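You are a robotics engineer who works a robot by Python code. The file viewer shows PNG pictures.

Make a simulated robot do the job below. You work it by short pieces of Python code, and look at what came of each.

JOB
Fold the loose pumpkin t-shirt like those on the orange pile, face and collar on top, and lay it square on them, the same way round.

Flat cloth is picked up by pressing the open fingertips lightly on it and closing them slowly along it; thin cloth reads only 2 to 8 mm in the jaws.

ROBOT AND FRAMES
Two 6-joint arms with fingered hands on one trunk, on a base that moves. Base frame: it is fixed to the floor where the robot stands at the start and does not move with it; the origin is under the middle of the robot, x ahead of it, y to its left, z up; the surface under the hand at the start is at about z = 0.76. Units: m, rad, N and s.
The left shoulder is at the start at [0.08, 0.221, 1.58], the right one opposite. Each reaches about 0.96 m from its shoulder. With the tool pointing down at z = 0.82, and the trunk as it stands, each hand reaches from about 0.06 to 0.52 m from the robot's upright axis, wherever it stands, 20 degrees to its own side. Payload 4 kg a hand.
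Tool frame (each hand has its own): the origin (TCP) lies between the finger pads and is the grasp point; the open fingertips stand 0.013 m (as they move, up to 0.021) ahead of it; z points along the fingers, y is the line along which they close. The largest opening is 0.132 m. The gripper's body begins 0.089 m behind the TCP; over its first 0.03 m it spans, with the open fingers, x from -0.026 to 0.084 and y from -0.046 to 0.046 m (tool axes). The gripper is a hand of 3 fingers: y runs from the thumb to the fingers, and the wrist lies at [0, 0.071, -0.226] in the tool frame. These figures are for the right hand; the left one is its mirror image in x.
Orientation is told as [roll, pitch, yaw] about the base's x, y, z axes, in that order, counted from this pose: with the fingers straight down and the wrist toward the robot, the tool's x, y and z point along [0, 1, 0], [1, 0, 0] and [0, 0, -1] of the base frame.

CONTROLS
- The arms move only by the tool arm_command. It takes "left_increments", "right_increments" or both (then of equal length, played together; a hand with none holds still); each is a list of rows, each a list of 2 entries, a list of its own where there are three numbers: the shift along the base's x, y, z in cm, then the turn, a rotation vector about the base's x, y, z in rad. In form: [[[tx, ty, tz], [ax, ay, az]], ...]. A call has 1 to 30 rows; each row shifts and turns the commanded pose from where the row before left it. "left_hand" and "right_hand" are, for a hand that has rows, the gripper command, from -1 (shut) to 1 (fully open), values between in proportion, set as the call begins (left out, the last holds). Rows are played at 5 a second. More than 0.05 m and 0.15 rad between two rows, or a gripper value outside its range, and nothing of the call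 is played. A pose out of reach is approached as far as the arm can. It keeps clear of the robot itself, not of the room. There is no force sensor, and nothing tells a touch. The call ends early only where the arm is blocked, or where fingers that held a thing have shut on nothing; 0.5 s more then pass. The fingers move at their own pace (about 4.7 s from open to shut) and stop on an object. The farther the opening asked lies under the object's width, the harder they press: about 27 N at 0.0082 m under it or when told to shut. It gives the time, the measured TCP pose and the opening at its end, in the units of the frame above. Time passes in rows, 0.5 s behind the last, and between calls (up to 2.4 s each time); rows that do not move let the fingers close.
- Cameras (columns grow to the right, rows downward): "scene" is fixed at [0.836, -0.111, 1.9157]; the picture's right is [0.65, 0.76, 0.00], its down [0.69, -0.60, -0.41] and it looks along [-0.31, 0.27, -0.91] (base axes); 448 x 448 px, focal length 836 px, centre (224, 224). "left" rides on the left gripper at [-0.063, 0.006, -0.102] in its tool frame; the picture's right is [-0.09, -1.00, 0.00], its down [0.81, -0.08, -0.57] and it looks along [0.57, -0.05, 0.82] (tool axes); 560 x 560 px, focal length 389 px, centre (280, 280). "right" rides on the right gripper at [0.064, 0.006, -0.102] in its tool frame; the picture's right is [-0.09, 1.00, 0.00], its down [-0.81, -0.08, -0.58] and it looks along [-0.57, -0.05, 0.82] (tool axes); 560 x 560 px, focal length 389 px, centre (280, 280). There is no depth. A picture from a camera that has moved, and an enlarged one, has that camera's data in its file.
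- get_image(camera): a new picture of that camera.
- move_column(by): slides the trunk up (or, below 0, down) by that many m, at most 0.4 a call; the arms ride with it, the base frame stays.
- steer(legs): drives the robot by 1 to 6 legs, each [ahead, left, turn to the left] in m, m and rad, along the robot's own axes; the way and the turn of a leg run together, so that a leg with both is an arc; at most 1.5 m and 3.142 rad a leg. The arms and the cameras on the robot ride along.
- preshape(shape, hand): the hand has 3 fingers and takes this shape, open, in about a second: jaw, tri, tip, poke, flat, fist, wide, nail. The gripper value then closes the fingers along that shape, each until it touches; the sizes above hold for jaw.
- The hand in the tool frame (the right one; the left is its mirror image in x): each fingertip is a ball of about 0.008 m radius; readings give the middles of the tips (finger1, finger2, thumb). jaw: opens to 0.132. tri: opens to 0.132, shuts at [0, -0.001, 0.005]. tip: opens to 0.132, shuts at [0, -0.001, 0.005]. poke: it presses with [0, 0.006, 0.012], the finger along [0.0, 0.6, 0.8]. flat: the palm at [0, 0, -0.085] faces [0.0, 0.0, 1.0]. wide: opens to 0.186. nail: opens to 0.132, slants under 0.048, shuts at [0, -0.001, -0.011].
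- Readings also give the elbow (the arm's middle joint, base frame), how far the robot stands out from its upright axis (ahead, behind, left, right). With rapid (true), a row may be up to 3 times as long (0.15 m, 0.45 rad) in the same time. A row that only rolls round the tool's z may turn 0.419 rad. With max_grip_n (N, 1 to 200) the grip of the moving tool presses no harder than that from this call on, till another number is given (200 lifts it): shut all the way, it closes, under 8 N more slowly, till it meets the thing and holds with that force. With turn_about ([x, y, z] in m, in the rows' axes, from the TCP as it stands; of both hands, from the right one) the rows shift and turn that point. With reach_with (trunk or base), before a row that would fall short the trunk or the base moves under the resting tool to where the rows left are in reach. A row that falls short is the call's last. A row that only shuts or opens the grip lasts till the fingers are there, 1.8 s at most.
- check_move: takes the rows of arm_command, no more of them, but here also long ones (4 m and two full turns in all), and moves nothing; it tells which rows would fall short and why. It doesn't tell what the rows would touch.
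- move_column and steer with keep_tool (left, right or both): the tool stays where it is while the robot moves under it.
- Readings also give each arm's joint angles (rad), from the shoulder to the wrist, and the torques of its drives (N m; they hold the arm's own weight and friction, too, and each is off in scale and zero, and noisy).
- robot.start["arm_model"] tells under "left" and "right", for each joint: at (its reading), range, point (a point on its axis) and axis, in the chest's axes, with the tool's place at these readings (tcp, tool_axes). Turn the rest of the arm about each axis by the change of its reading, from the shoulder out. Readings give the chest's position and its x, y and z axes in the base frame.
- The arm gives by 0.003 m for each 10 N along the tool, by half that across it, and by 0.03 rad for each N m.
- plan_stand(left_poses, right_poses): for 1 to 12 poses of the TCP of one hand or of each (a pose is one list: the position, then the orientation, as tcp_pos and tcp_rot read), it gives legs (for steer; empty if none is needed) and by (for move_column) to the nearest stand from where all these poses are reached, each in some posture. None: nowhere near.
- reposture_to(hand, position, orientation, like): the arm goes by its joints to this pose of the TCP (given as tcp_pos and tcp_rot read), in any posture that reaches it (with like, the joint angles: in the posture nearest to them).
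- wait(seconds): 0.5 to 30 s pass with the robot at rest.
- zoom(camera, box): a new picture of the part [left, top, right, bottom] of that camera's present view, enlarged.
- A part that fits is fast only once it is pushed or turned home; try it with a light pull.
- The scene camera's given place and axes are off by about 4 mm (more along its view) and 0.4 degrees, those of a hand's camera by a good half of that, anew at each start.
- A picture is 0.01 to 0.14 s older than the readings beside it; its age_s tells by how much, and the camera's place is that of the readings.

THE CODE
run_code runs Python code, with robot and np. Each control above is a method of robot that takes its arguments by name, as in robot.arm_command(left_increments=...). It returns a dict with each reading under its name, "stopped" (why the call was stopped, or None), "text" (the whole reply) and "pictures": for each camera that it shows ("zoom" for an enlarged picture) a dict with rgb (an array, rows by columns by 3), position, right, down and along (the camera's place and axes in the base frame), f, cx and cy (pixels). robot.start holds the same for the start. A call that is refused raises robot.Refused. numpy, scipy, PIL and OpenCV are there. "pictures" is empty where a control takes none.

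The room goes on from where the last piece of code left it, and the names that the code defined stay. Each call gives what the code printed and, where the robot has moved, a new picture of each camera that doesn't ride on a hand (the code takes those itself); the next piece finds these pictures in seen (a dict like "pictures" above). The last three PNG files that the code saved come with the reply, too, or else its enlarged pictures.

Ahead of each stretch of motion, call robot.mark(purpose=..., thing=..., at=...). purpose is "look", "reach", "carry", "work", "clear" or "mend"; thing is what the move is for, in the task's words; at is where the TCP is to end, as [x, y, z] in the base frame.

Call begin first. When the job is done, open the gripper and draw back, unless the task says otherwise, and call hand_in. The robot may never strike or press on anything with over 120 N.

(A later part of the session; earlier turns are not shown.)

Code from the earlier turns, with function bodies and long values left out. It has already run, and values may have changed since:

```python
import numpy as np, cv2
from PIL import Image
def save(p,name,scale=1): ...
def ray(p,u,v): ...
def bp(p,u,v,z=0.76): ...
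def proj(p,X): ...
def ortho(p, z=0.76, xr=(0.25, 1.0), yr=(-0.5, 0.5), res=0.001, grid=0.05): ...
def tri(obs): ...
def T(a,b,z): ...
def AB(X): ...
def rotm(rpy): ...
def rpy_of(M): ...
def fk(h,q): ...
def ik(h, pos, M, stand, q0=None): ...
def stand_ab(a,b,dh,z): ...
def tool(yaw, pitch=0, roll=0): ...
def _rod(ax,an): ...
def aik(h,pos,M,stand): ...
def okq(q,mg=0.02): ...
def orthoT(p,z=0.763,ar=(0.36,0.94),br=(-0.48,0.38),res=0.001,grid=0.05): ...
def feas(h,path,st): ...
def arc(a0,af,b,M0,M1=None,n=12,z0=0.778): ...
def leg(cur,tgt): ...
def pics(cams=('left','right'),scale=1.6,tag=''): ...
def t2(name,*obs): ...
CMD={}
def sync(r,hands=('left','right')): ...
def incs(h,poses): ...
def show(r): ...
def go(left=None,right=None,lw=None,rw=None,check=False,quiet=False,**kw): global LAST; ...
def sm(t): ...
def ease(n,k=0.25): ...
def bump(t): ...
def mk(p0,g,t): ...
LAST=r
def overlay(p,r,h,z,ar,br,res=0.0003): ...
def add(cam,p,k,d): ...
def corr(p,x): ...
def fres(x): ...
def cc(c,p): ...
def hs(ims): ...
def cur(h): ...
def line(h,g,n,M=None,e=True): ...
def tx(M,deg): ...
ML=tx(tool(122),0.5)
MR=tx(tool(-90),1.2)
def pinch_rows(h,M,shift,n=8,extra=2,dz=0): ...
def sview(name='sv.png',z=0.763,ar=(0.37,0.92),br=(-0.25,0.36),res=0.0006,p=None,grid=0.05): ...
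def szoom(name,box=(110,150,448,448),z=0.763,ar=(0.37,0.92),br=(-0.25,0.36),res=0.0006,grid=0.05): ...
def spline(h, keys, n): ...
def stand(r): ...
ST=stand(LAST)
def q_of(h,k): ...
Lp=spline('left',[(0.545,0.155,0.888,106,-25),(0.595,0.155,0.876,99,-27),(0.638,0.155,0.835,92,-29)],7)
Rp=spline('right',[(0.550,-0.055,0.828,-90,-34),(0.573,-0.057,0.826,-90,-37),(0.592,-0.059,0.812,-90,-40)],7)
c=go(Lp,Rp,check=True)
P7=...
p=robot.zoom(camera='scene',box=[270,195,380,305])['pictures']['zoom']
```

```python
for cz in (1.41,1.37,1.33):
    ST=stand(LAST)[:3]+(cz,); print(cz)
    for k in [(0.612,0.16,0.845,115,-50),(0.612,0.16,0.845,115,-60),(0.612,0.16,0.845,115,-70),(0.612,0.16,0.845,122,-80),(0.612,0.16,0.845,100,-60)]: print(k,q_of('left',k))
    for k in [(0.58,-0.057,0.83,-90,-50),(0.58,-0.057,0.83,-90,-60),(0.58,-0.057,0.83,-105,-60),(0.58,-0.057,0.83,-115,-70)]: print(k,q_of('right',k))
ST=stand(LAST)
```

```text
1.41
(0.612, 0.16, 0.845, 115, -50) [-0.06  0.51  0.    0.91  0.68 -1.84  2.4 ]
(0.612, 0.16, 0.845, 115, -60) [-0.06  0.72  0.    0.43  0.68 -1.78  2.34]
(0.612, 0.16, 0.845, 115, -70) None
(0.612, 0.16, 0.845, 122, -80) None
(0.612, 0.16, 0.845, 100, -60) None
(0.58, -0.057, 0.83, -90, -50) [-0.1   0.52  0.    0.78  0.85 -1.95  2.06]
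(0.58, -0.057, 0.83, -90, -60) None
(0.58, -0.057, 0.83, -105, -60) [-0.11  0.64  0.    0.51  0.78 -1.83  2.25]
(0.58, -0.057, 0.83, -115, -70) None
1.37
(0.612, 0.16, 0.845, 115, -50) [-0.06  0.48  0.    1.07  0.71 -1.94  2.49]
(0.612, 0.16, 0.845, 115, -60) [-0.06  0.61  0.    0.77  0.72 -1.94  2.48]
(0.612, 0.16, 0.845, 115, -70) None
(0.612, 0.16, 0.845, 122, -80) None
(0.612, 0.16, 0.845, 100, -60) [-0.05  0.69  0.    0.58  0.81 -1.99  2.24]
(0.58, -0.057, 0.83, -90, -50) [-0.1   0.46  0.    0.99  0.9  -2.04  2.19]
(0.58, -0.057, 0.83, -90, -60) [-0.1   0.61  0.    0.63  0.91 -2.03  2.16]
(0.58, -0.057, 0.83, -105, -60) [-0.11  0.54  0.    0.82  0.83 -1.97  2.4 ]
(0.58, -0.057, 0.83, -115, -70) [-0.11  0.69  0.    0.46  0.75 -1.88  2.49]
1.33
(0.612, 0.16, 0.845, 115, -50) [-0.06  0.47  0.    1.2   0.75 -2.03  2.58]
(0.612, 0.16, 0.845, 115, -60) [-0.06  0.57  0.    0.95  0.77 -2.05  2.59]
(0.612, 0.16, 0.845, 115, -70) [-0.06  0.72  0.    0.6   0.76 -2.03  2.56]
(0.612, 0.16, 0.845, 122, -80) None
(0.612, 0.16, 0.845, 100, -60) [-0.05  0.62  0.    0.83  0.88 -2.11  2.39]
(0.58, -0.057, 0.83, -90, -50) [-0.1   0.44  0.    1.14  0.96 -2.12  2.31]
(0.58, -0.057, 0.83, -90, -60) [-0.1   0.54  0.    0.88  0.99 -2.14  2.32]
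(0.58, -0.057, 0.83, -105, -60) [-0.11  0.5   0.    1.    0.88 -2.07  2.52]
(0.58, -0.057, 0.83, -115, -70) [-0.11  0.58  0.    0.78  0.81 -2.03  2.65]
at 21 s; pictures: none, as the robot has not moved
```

```python
robot.mark(purpose='mend',thing='near fold of the t-shirt, which ran too deep',at=T(0.61,0.16,0.85).tolist())
Lp=line('left',[0.610,0.160,0.850],7,tool(113,-60))
Rp=line('right',[0.578,-0.060,0.832],7,tool(-93,-52))
c=go(Lp,Rp,check=True)
def zs(name='a.png',box=(150,190,390,430),k=2.2):
    p=robot.zoom(camera='scene',box=list(box))['pictures']['zoom']; save(p,name,k); return p
if 'short' not in c['text']:
    r=go(Lp,Rp); P8=pics(); S8=sview()
```

```text
every row is in reach
left fingertips at the last pose, as now bent (base frame): [[0.568, 0.278, 0.839], [0.56, 0.266, 0.858], [0.57, 0.262, 0.845]]
right fingertips at the last pose, as now bent (base frame): [[0.583, 0.047, 0.819], [0.568, 0.045, 0.838], [0.575, 0.059, 0.829]]
t 23.8 stopped None
left abz [0.6091 0.1601 0.8495] err mm [-0.9  0.1 -0.5] rot err [ 0.006 -0.    -0.005] w 0.0
    tips tool [[-0.0113, 0.0035, 0.0052], [0.0132, 0.002, 0.0036], [0.0001, -0.01, 0.0025]] tips abz [[0.6091, 0.1678, 0.8391], [0.5994, 0.1568, 0.8589], [0.6087, 0.1509, 0.8449]]
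    q [-0.065, 0.672, 0.0, 0.553, 0.696, -1.84, 2.356] tau [-1.46, 24.71, -0.49, 4.94, 0.35, -0.33, 0.39]
right abz [ 0.5782 -0.0599  0.8304] err mm [ 0.2  0.1 -1.6] rot err [-0.001  0.002  0.001] w 0.0
    tips tool [[0.0121, 0.002, 0.0037], [-0.0123, 0.0025, 0.006], [-0.0007, -0.0101, 0.0028]] tips abz [[0.5826, -0.0625, 0.8187], [0.5658, -0.0618, 0.8365], [0.5758, -0.0498, 0.8288]]
    q [-0.096, 0.515, 0.0, 0.782, 0.841, -1.944, 2.114] tau [0.32, 20.95, -0.06, 6.39, 0.61, -0.59, 0.36]
at 24 s; pictures: scene, left.png, right.png, sv.png
```

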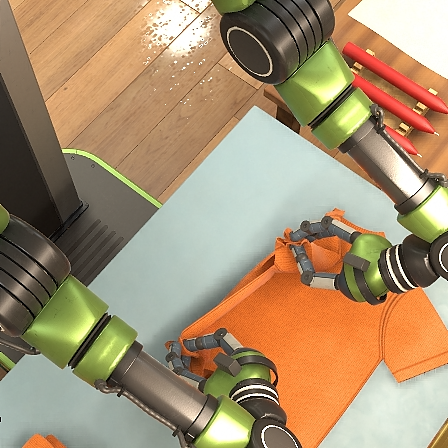

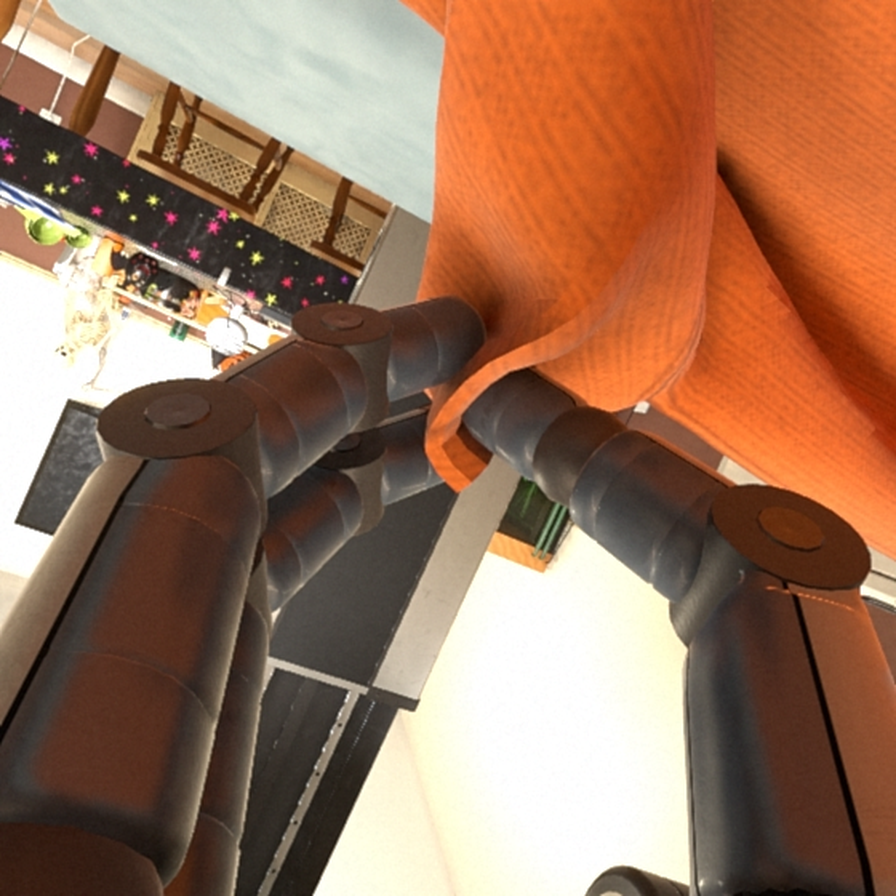

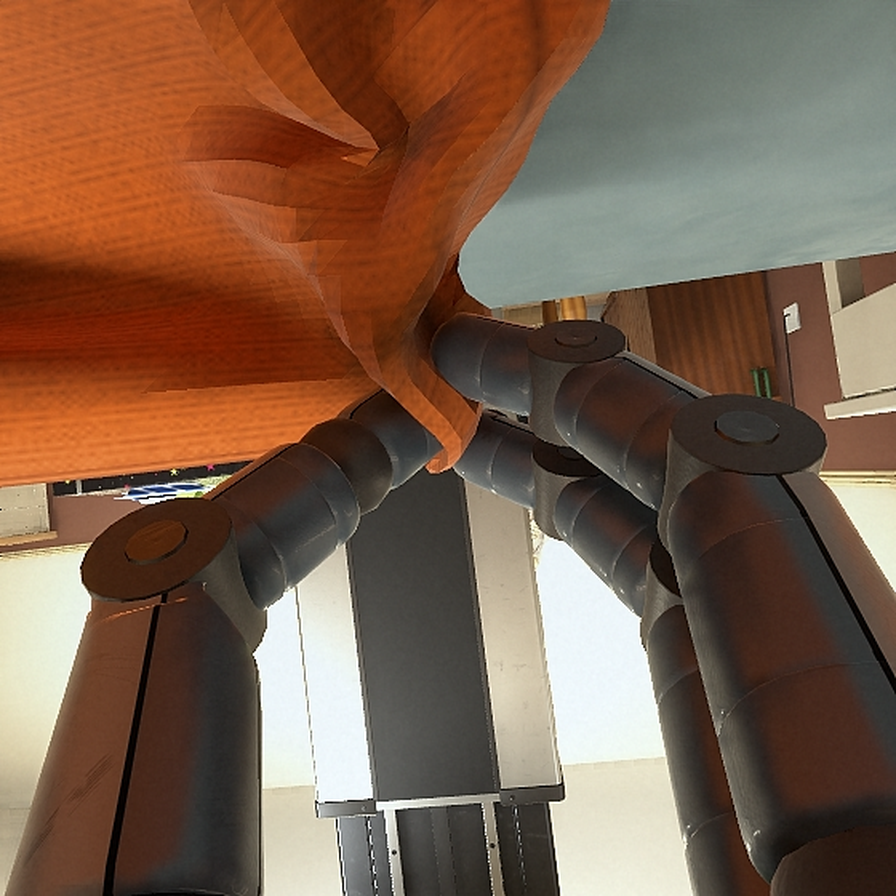

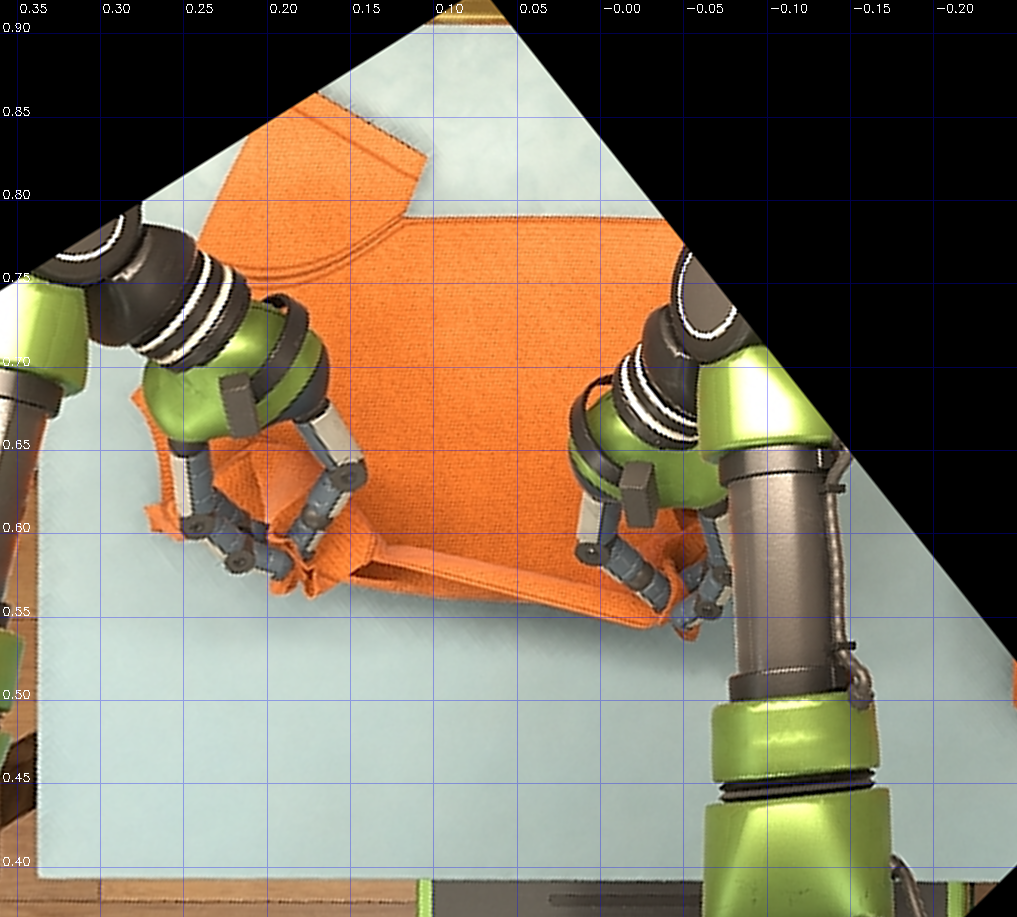

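```python
zs('a.png'); zs('b.png',(265,190,385,310),2.2); zs('c.png',(150,300,260,410),2)
```

```text
at 24 s; pictures: a.png, b.png, c.png
```

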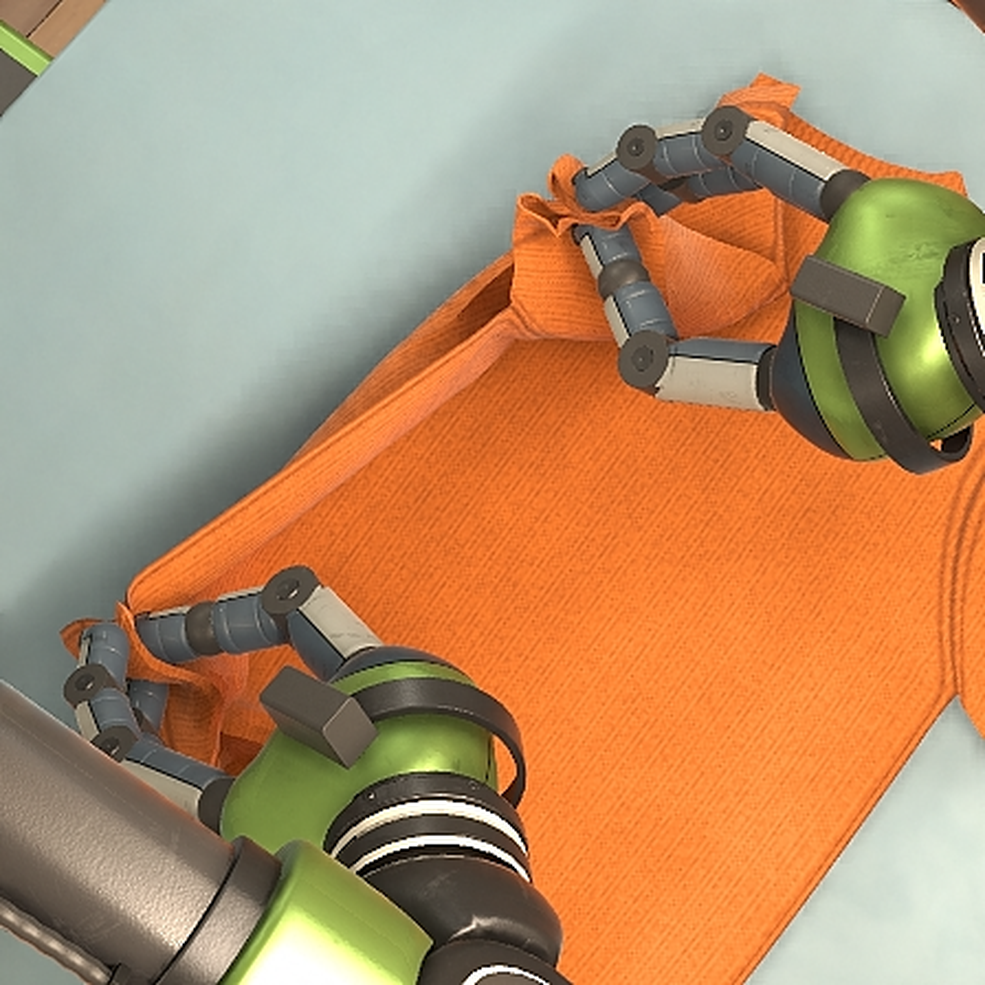

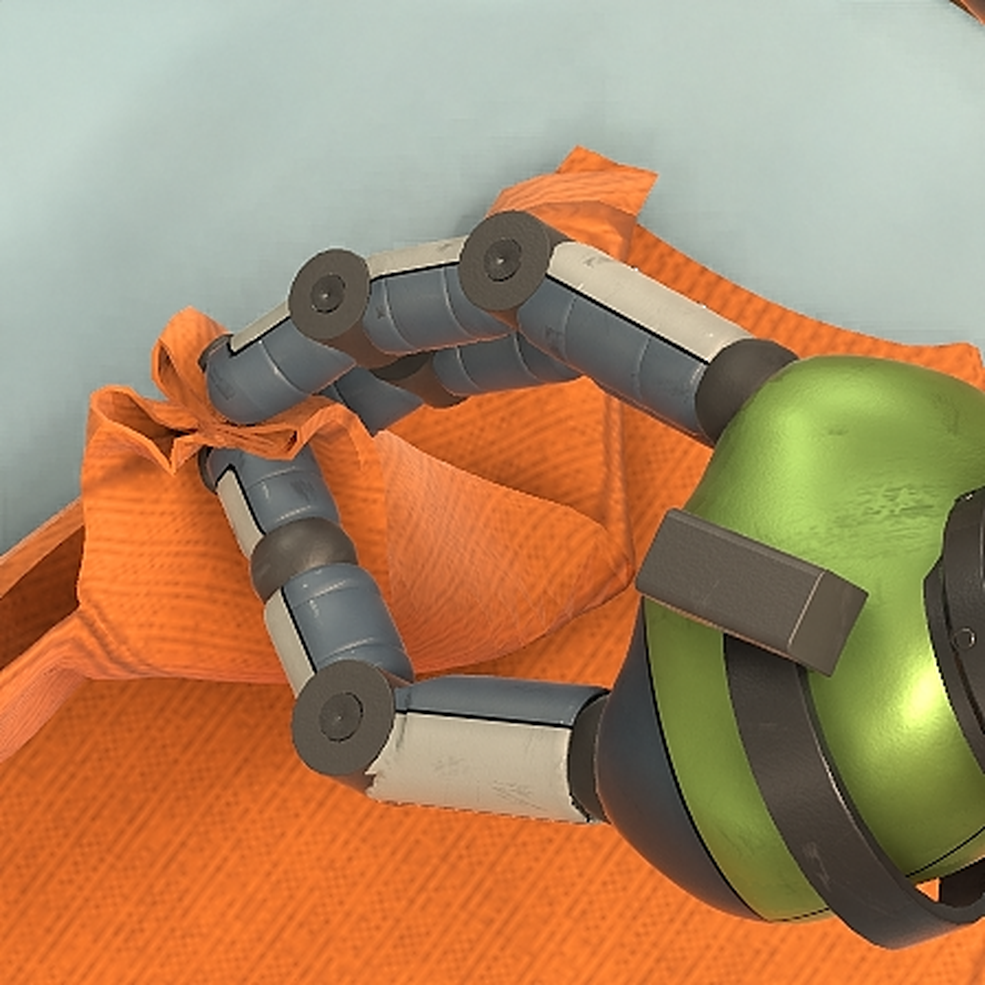

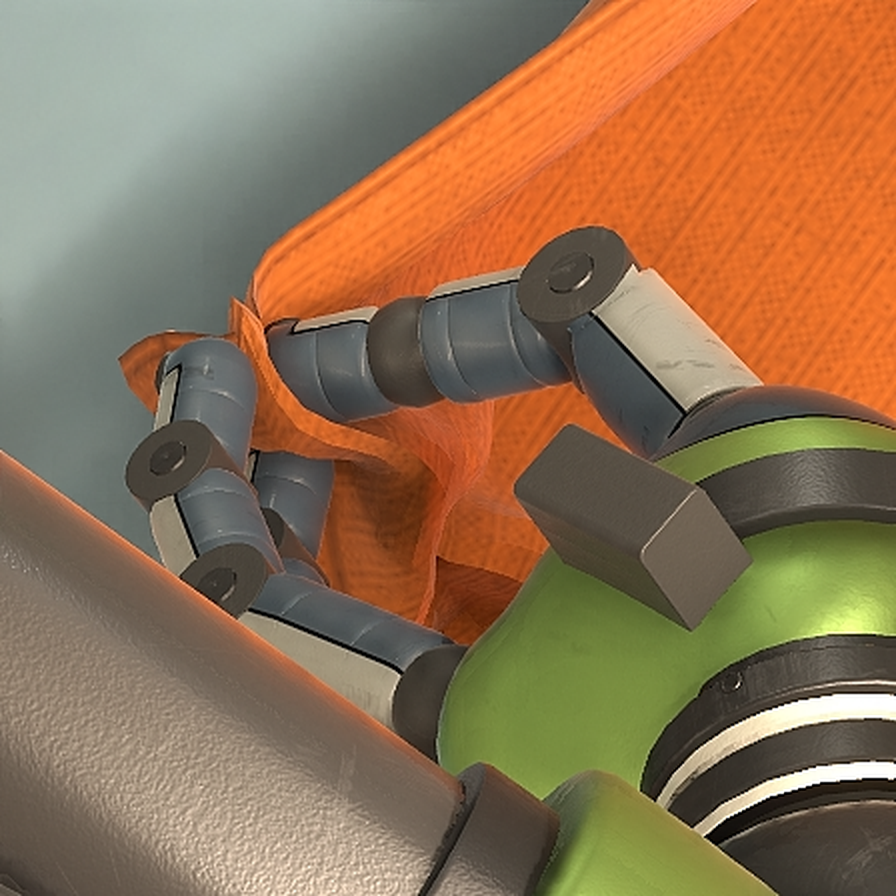

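```python
ST=stand(LAST); print(ST)
for yaw in (150,160,165,170,190):
    print('L',yaw)
    for k in [(0.445,0.178,0.775,yaw,0),(0.555,0.178,0.86,yaw,-25),(0.65,0.178,0.79,yaw,-45),(0.83,0.178,0.775,yaw,0),(0.72,0.178,0.86,yaw,20),(0.63,0.178,0.79,yaw,35)]: print('   ',k,q_of('left',k))
for yaw in (-150,-160,-165,-170,-190):
    print('R',yaw)
    for k in [(0.52,-0.085,0.775,yaw,0),(0.555,-0.085,0.80,yaw,-25),(0.59,-0.085,0.79,yaw,-45),(0.76,-0.085,0.775,yaw,0),(0.72,-0.085,0.80,yaw,20),(0.69,-0.085,0.79,yaw,35)]: print('   ',k,q_of('right',k))
```

```text
(0.1297, 0.0633, 0.187, 1.4102)
L 150
    (0.445, 0.178, 0.775, 150, 0) [-0.27 -0.56  0.    2.03  0.23 -0.8   2.78]
    (0.555, 0.178, 0.86, 150, -25) [-0.12  0.    0.    1.83  0.3  -1.61  2.86]
    (0.65, 0.178, 0.79, 150, -45) [-0.08  0.54  0.    0.79  0.34 -1.47  2.78]
    (0.83, 0.178, 0.775, 150, 0) [-0.08  0.54  0.    0.82  0.41 -0.75  2.49]
    (0.72, 0.178, 0.86, 150, 20) [-0.12 -0.03  0.    1.76  0.33 -0.76  2.55]
    (0.63, 0.178, 0.79, 150, 35) [-0.19 -0.35  0.    1.71  0.9  -0.19  1.9 ]
L 160
    (0.445, 0.178, 0.775, 160, 0) [-0.34 -0.56  0.    2.03  0.01 -0.77  3.13]
    (0.555, 0.178, 0.86, 160, -25) [-0.15 -0.01  0.    1.85  0.18 -1.59  3.02]
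    (0.65, 0.178, 0.79, 160, -45) [-0.1   0.52  0.    0.83  0.23 -1.46  2.95]
    (0.83, 0.178, 0.775, 160, 0) [-0.1   0.52  0.    0.85  0.24 -0.7   2.76]
    (0.72, 0.178, 0.86, 160, 20) [-0.15 -0.04  0.    1.76  0.14 -0.7   2.84]
    (0.63, 0.178, 0.79, 160, 35) [-0.24 -0.35  0.    1.71 -0.15 -0.08  3.09]
L 165
    (0.445, 0.178, 0.775, 165, 0) [-0.37 -0.56  0.    2.03 -0.1  -0.78 -2.98]
    (0.555, 0.178, 0.86, 165, -25) [-0.17 -0.01  0.    1.85  0.12 -1.58  3.1 ]
    (0.65, 0.178, 0.79, 165, -45) [-0.11  0.52  0.    0.84  0.18 -1.45  3.03]
    (0.83, 0.178, 0.775, 165, 0) [-0.11  0.52  0.    0.86  0.15 -0.69  2.91]
    (0.72, 0.178, 0.86, 165, 20) [-0.17 -0.05  0.    1.76  0.03 -0.68  3.  ]
    (0.63, 0.178, 0.79, 165, 35) [-0.27 -0.35  0.    1.7  -0.97 -0.11 -2.31]
L 170
    (0.445, 0.178, 0.775, 170, 0) [-0.41 -0.56  0.    2.03 -0.21 -0.8  -2.81]
    (0.555, 0.178, 0.86, 170, -25) [-0.18 -0.01  0.    1.86  0.06 -1.58 -3.1 ]
    (0.65, 0.178, 0.79, 170, -45) [-0.12  0.52  0.    0.85  0.12 -1.45  3.12]
    (0.83, 0.178, 0.775, 170, 0) [-0.12  0.51  0.    0.86  0.05 -0.68  3.06]
    (0.72, 0.178, 0.86, 170, 20) [-0.19 -0.05  0.    1.76 -0.08 -0.68 -3.12]
    (0.63, 0.178, 0.79, 170, 35) [-0.29 -0.35  0.    1.7  -1.25 -0.18 -1.95]
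L 190
    (0.445, 0.178, 0.775, 190, 0) [-0.53 -0.53  0.    2.01 -0.52 -0.99 -2.25]
    (0.555, 0.178, 0.86, 190, -25) [-0.25  0.01  0.    1.84 -0.17 -1.63 -2.78]
    (0.65, 0.178, 0.79, 190, -45) [-0.17  0.53  0.    0.82 -0.09 -1.47 -2.83]
    (0.83, 0.178, 0.775, 190, 0) [-0.17  0.53  0.    0.83 -0.33 -0.73 -2.62]
    (0.72, 0.178, 0.86, 190, 20) [-0.25 -0.03  0.    1.75 -0.48 -0.77 -2.51]
    (0.63, 0.178, 0.79, 190, 35) [-0.39 -0.33  0.    1.68 -1.39 -0.5  -1.52]
R -150
    (0.52, -0.085, 0.775, -150, 0) [-0.25 -0.35  0.    1.9   0.22 -0.88  2.79]
    (0.555, -0.085, 0.8, -150, -25) [-0.16 -0.    0.    1.66  0.29 -1.43  2.85]
    (0.59, -0.085, 0.79, -150, -45) [-0.13  0.32  0.    1.13  0.34 -1.57  2.86]
    (0.76, -0.085, 0.775, -150, 0) [-0.13  0.3   0.    1.2   0.33 -0.87  2.61]
    (0.72, -0.085, 0.8, -150, 20) [-0.17 -0.02  0.    1.57  0.35 -0.58  2.53]
    (0.69, -0.085, 0.79, -150, 35) [-0.21 -0.19  0.    1.58  0.72 -0.19  2.08]
R -160
    (0.52, -0.085, 0.775, -160, 0) [-0.3  -0.36  0.    1.9   0.04 -0.85  3.08]
    (0.555, -0.085, 0.8, -160, -25) [-0.2  -0.01  0.    1.68  0.18 -1.41  3.03]
    (0.59, -0.085, 0.79, -160, -45) [-0.15  0.32  0.    1.16  0.24 -1.56  3.02]
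    (0.76, -0.085, 0.775, -160, 0) [-0.15  0.28  0.    1.21  0.17 -0.82  2.87]
    (0.72, -0.085, 0.8, -160, 20) [-0.2  -0.03  0.    1.57  0.1  -0.52  2.89]
    (0.69, -0.085, 0.79, -160, 35) [-0.25 -0.19  0.    1.58 -0.17 -0.11  3.11]
R -165
    (0.52, -0.085, 0.775, -165, 0) [-0.33 -0.36  0.    1.9  -0.06 -0.85 -3.05]
    (0.555, -0.085, 0.8, -165, -25) [-0.21 -0.01  0.    1.68  0.11 -1.4   3.13]
    (0.59, -0.085, 0.79, -165, -45) [-0.16  0.31  0.    1.16  0.18 -1.56  3.1 ]
    (0.76, -0.085, 0.775, -165, 0) [-0.17  0.28  0.    1.22  0.08 -0.81  3.01]
    (0.72, -0.085, 0.8, -165, 20) [-0.22 -0.03  0.    1.57 -0.04 -0.51  3.08]
    (0.69, -0.085, 0.79, -165, 35) [-0.27 -0.19  0.    1.57 -0.79 -0.13 -2.49]
R -170
    (0.52, -0.085, 0.775, -170, 0) [-0.35 -0.35  0.    1.9  -0.15 -0.87 -2.91]
    (0.555, -0.085, 0.8, -170, -25) [-0.23 -0.01  0.    1.68  0.05 -1.4  -3.06]
    (0.59, -0.085, 0.79, -170, -45) [-0.18  0.31  0.    1.17  0.13 -1.56 -3.1 ]
    (0.76, -0.085, 0.775, -170, 0) [-0.18  0.28  0.    1.22 -0.   -0.81 -3.14]
    (0.72, -0.085, 0.8, -170, 20) [-0.23 -0.03  0.    1.57 -0.18 -0.51 -3.  ]
    (0.69, -0.085, 0.79, -170, 35) [-0.29 -0.19  0.    1.57 -1.1  -0.19 -2.11]
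R -190
    (0.52, -0.085, 0.775, -190, 0) [-0.44 -0.33  0.    1.88 -0.46 -1.01 -2.39]
    (0.555, -0.085, 0.8, -190, -25) [-0.29  0.01  0.    1.67 -0.18 -1.46 -2.7 ]
    (0.59, -0.085, 0.79, -190, -45) [-0.22  0.33  0.    1.14 -0.09 -1.59 -2.79]
    (0.76, -0.085, 0.775, -190, 0) [-0.23  0.3   0.    1.2  -0.34 -0.87 -2.6 ]
    (0.72, -0.085, 0.8, -190, 20) [-0.3  -0.01  0.    1.55 -0.64 -0.64 -2.31]
    (0.69, -0.085, 0.79, -190, 35) [-0.37 -0.17  0.    1.55 -1.34 -0.48 -1.59]
at 24 s; pictures: none, as the robot has not moved
```

```python
robot.mark(purpose='mend',thing='lay the near side of the t-shirt back flat to grip it across the edge',at=T(0.452,0.155,0.776).tolist())
Lp=spline('left',[(0.610,0.160,0.850,113,-60),(0.555,0.158,0.882,115,-37),(0.497,0.156,0.856,118,-17),(0.463,0.155,0.812,121,-5),(0.451,0.155,0.7755,122,0)],14)
Rp=spline('right',[(0.578,-0.060,0.832,-93,-52),(0.550,-0.055,0.828,-90,-35),(0.531,-0.053,0.815,-90,-21),(0.520,-0.051,0.795,-90,-9),(0.517,-0.050,0.776,-90,0)],14)
c=go(Lp,Rp,check=True)
if 'short' not in c['text']:
    r=go(Lp,Rp); S9=sview('sv0.png')
    r=go(pinch_rows('left',ML,-0.010,extra=0),pinch_rows('right',MR,-0.018,extra=0),lw=0.045,rw=0.045)
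    P9=pics(); S9=sview()
```

```text
every row is in reach
left fingertips at the last pose, as now bent (base frame): [[0.42, 0.247, 0.77], [0.403, 0.23, 0.771], [0.42, 0.229, 0.772]]
right fingertips at the last pose, as now bent (base frame): [[0.529, 0.048, 0.771], [0.506, 0.042, 0.769], [0.515, 0.057, 0.772]]
t 27.7 stopped None
left abz [0.4501 0.1555 0.7758] err mm [-0.9  0.5  0.3] rot err [ 0.003 -0.001  0.001] w 0.0
    tips tool [[-0.0113, 0.0035, 0.0052], [0.0132, 0.002, 0.0036], [0.0001, -0.01, 0.0025]] tips abz [[0.4578, 0.1645, 0.7706], [0.4379, 0.1502, 0.7722], [0.4553, 0.147, 0.7733]]
    q [-0.227, -0.476, 0.0, 1.988, 0.55, -1.049, 2.19] tau [-1.19, -1.05, -0.37, 5.51, 0.15, 0.38, 0.21]
right abz [ 0.517  -0.0499  0.7768] err mm [-0.   0.1  0.8] rot err [-0.002 -0.003 -0.003] w 0.0
    tips tool [[0.0121, 0.002, 0.0037], [-0.0115, 0.0035, 0.0046], [-0.0007, -0.0101, 0.0028]] tips abz [[0.5291, -0.0519, 0.7731], [0.5055, -0.0534, 0.7722], [0.5163, -0.0398, 0.774]]
    q [-0.202, -0.201, 0.0, 1.787, 0.684, -1.449, 1.737] tau [0.3, 3.55, -0.43, 6.16, 0.52, 0.1, 0.21]
t 29.8 stopped None
left abz [0.4457 0.1632 0.7753] err mm [-0.  -0.2 -0.2] rot err [0.002 0.001 0.001] w 0.0229
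    tips tool [[-0.0124, 0.0171, 0.004], [0.0125, 0.018, 0.0041], [-0.0005, -0.0157, 0.0022]] tips abz [[0.4471, 0.1843, 0.7715], [0.4255, 0.1719, 0.7714], [0.4544, 0.1502, 0.7729]]
    q [-0.199, -0.489, 0.0, 1.997, 0.553, -1.065, 2.166] tau [-2.07, -1.91, -0.18, 6.27, 0.3, 0.28, 0.27]
right abz [ 0.5166 -0.0679  0.7751] err mm [-0.4  0.1 -0.9] rot err [ 0.002  0.002 -0.003] w 0.0257
    tips tool [[0.012, 0.0194, 0.0041], [-0.0117, 0.0163, 0.0034], [0.0001, -0.0177, 0.002]] tips abz [[0.5285, -0.0875, 0.7713], [0.5048, -0.0843, 0.772], [0.5167, -0.0503, 0.7728]]
    q [-0.157, -0.206, 0.0, 1.791, 0.672, -1.482, 1.705] tau [1.08, 4.42, -0.2, 7.98, 0.66, 0.09, 0.2]
at 30 s; pictures: scene, left.png, right.png, sv.png
```

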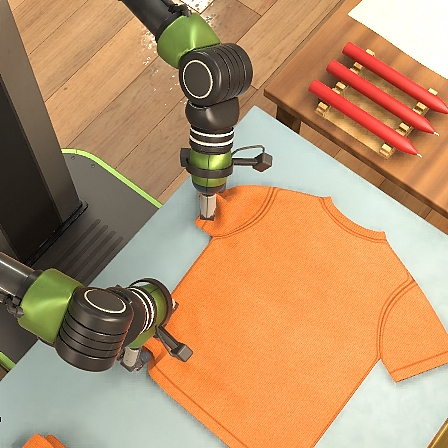

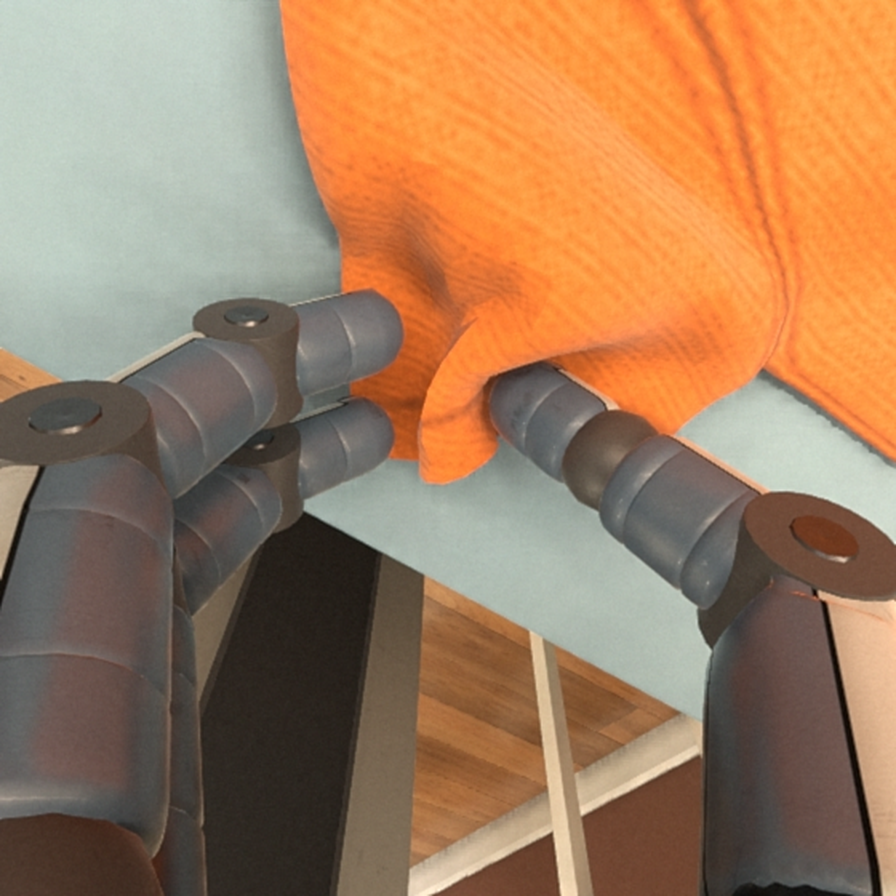

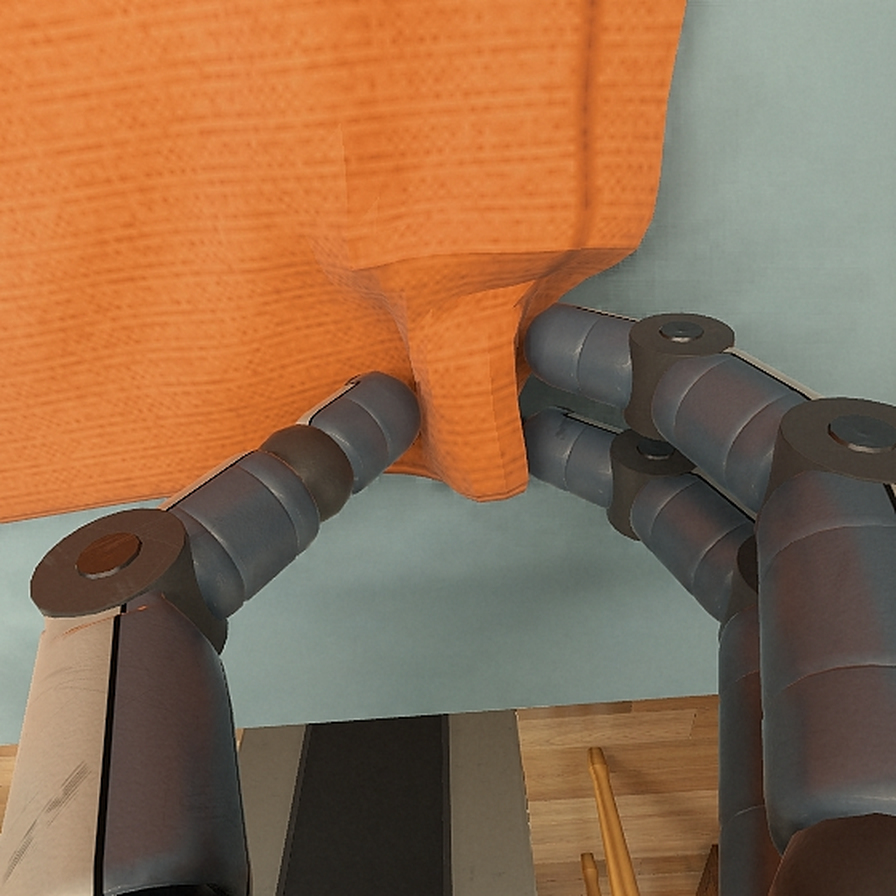

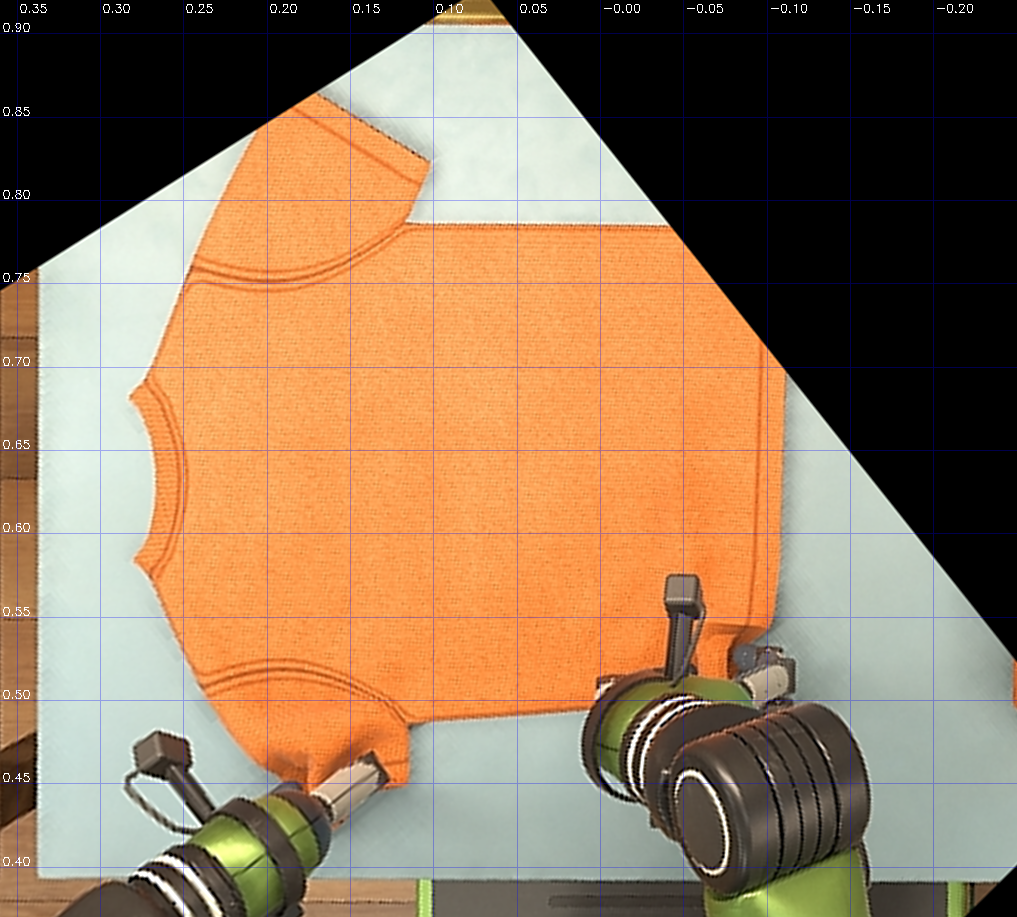

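```python
P9=pics(); S9=sview()
```

```text
at 30 s; pictures: left.png, right.png, sv.png
```

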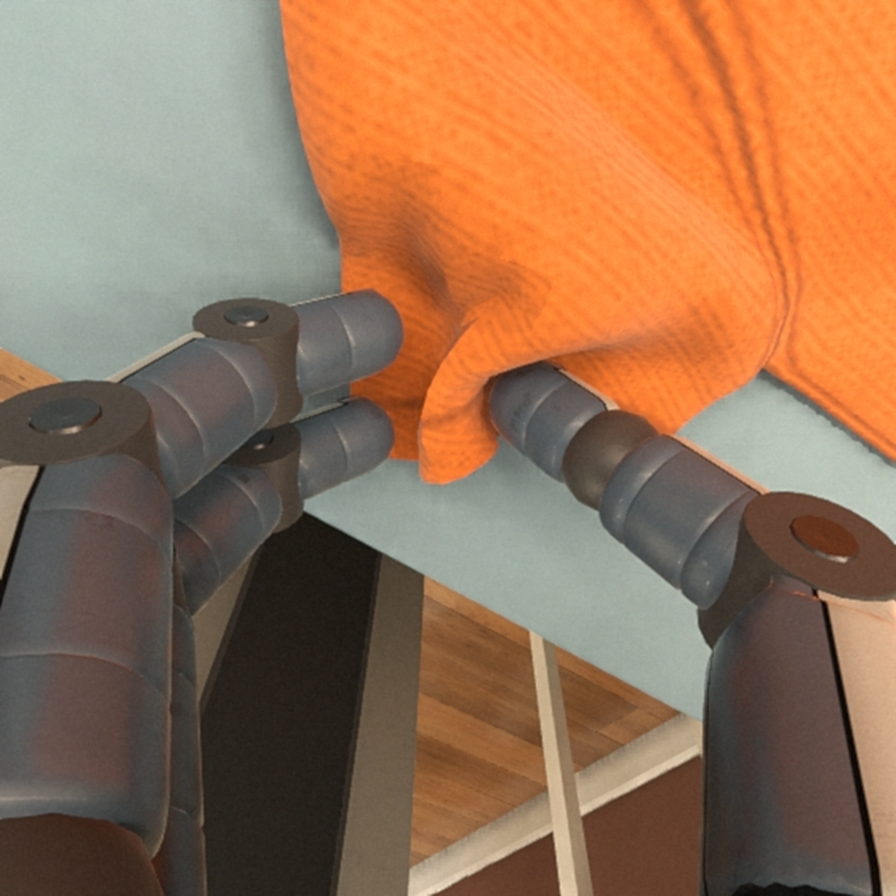

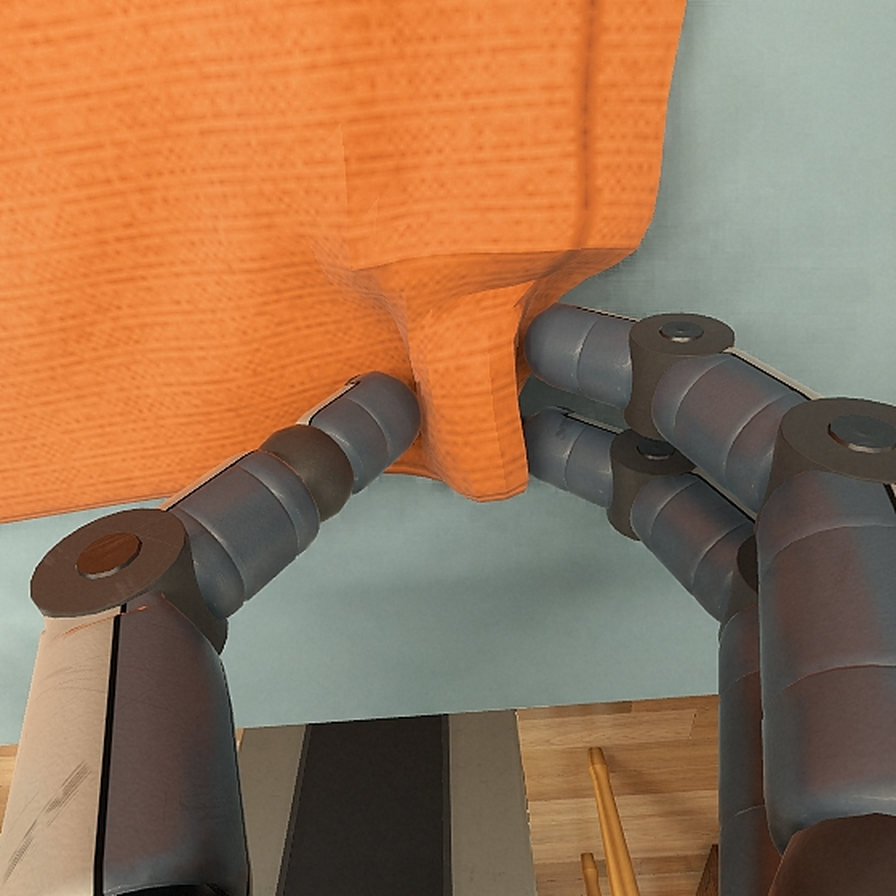

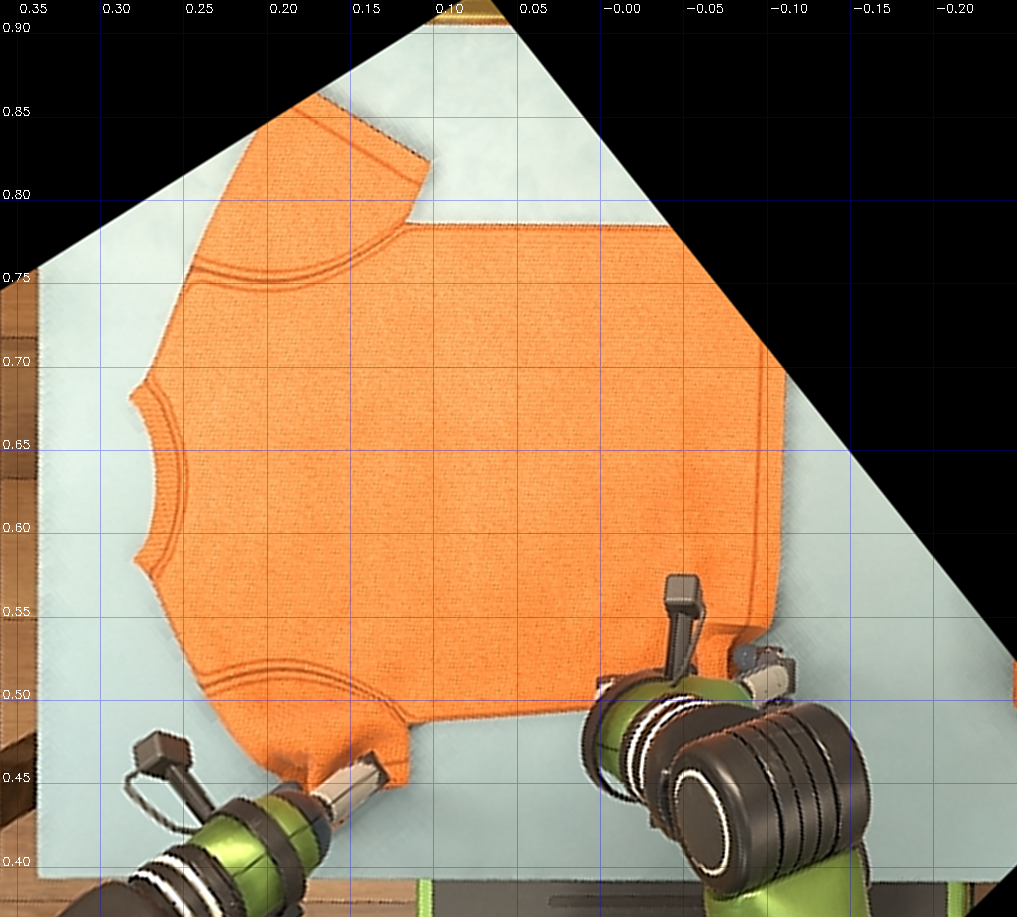

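```python
def hold(h,n): return [CMD[h]]*n
r=go(hold('left',3),hold('right',3),lw=0.045,rw=0.045)
Lp=spline('left',[(*cur('left'),122,0),(0.445,0.165,0.80,126,0),(0.44,0.17,0.812,138,0),(0.435,0.174,0.812,150,0)],10)
Rp=spline('right',[(*cur('right'),-90,0),(0.516,-0.07,0.80,-100,0),(0.514,-0.078,0.812,-125,0),(0.512,-0.085,0.812,-150,0)],10)
print(max(np.linalg.norm(x[1]) for x in incs('right',Rp)))
```

```text
t 30.8 stopped None
left abz [0.4454 0.1633 0.7758] err mm [-0.3 -0.2  0.3] rot err [0.002 0.001 0.001] w 0.0213
    tips tool [[-0.0123, 0.0187, 0.0054], [0.0122, 0.0194, 0.0048], [0.0002, -0.0171, 0.0045]] tips abz [[0.4458, 0.1857, 0.7706], [0.4247, 0.1733, 0.7712], [0.4543, 0.1487, 0.7711]]
    q [-0.199, -0.49, 0.0, 1.998, 0.555, -1.065, 2.166] tau [-1.59, -2.5, -0.72, 6.71, 0.3, 0.4, 0.23]
right abz [ 0.5165 -0.0679  0.7758] err mm [-0.5  0.1 -0.2] rot err [ 0.002  0.002 -0.003] w 0.0242
    tips tool [[0.0123, 0.0212, 0.0045], [-0.0122, 0.0184, 0.0031], [0.0006, -0.0182, 0.0032]] tips abz [[0.5287, -0.0892, 0.7717], [0.5042, -0.0864, 0.7731], [0.5171, -0.0498, 0.7723]]
    q [-0.157, -0.206, 0.0, 1.792, 0.672, -1.484, 1.705] tau [0.4, 4.25, -0.18, 7.05, 0.65, 0.09, 0.27]
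0.17593678489035933
at 31 s; pictures: scene
```

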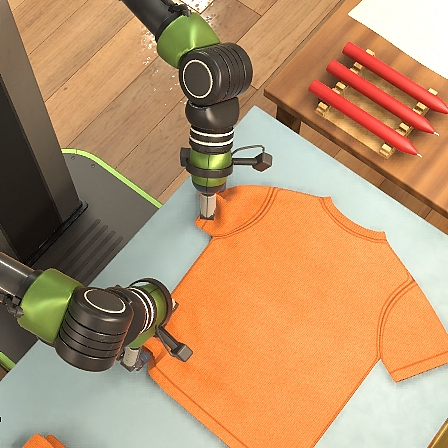

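```python
Lp=spline('left',[(*cur('left'),122,0),(0.445,0.165,0.803,124,0),(0.44,0.17,0.812,137,0),(0.435,0.174,0.812,150,0)],13)
Rp=spline('right',[(*cur('right'),-90,0),(0.516,-0.07,0.803,-98,0),(0.514,-0.078,0.812,-124,0),(0.512,-0.085,0.812,-150,0)],13)
c=go(Lp,Rp,check=True)
if 'short' not in c['text']:
    r=go(Lp,Rp,lw=0.036,rw=0.036); P10=pics(); S10=sview()
```

```text
every row is in reach
left fingertips at the last pose, as now bent (base frame): [[0.381, 0.269, 0.807], [0.372, 0.247, 0.807], [0.411, 0.246, 0.808]]
right fingertips at the last pose, as now bent (base frame): [[0.511, -0.01, 0.806], [0.497, 0.01, 0.807], [0.532, 0.024, 0.808]]
t 33.9 stopped None
left abz [0.4345 0.1737 0.8114] err mm [-0.5 -0.3 -0.6] rot err [ 0.003  0.001 -0.001] w 0.0359
    tips tool [[-0.0124, 0.026, 0.005], [0.0118, 0.0251, 0.0048], [-0.0002, -0.0265, 0.0039]] tips abz [[0.4182, 0.1975, 0.8065], [0.4069, 0.1761, 0.8066], [0.4576, 0.1606, 0.8074]]
    q [-0.319, -0.59, 0.0, 2.154, 0.168, -0.885, 2.875] tau [-1.89, -3.55, -0.65, 7.22, -0.07, 0.72, 0.2]
right abz [ 0.5114 -0.0843  0.811 ] err mm [-0.6  0.7 -1. ] rot err [ 0.003 -0.001  0.   ] w 0.0369
    tips tool [[0.0122, 0.0264, 0.0049], [-0.0116, 0.0263, 0.0049], [0.0003, -0.0272, 0.0038]] tips abz [[0.4946, -0.108, 0.806], [0.4828, -0.0874, 0.8061], [0.5351, -0.0709, 0.8073]]
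    q [-0.258, -0.379, 0.0, 2.028, 0.206, -0.977, 2.822] tau [0.67, 0.78, 0.38, 9.35, 0.15, 0.65, 0.25]
at 34 s; pictures: scene, left.png, right.png, sv.png
```

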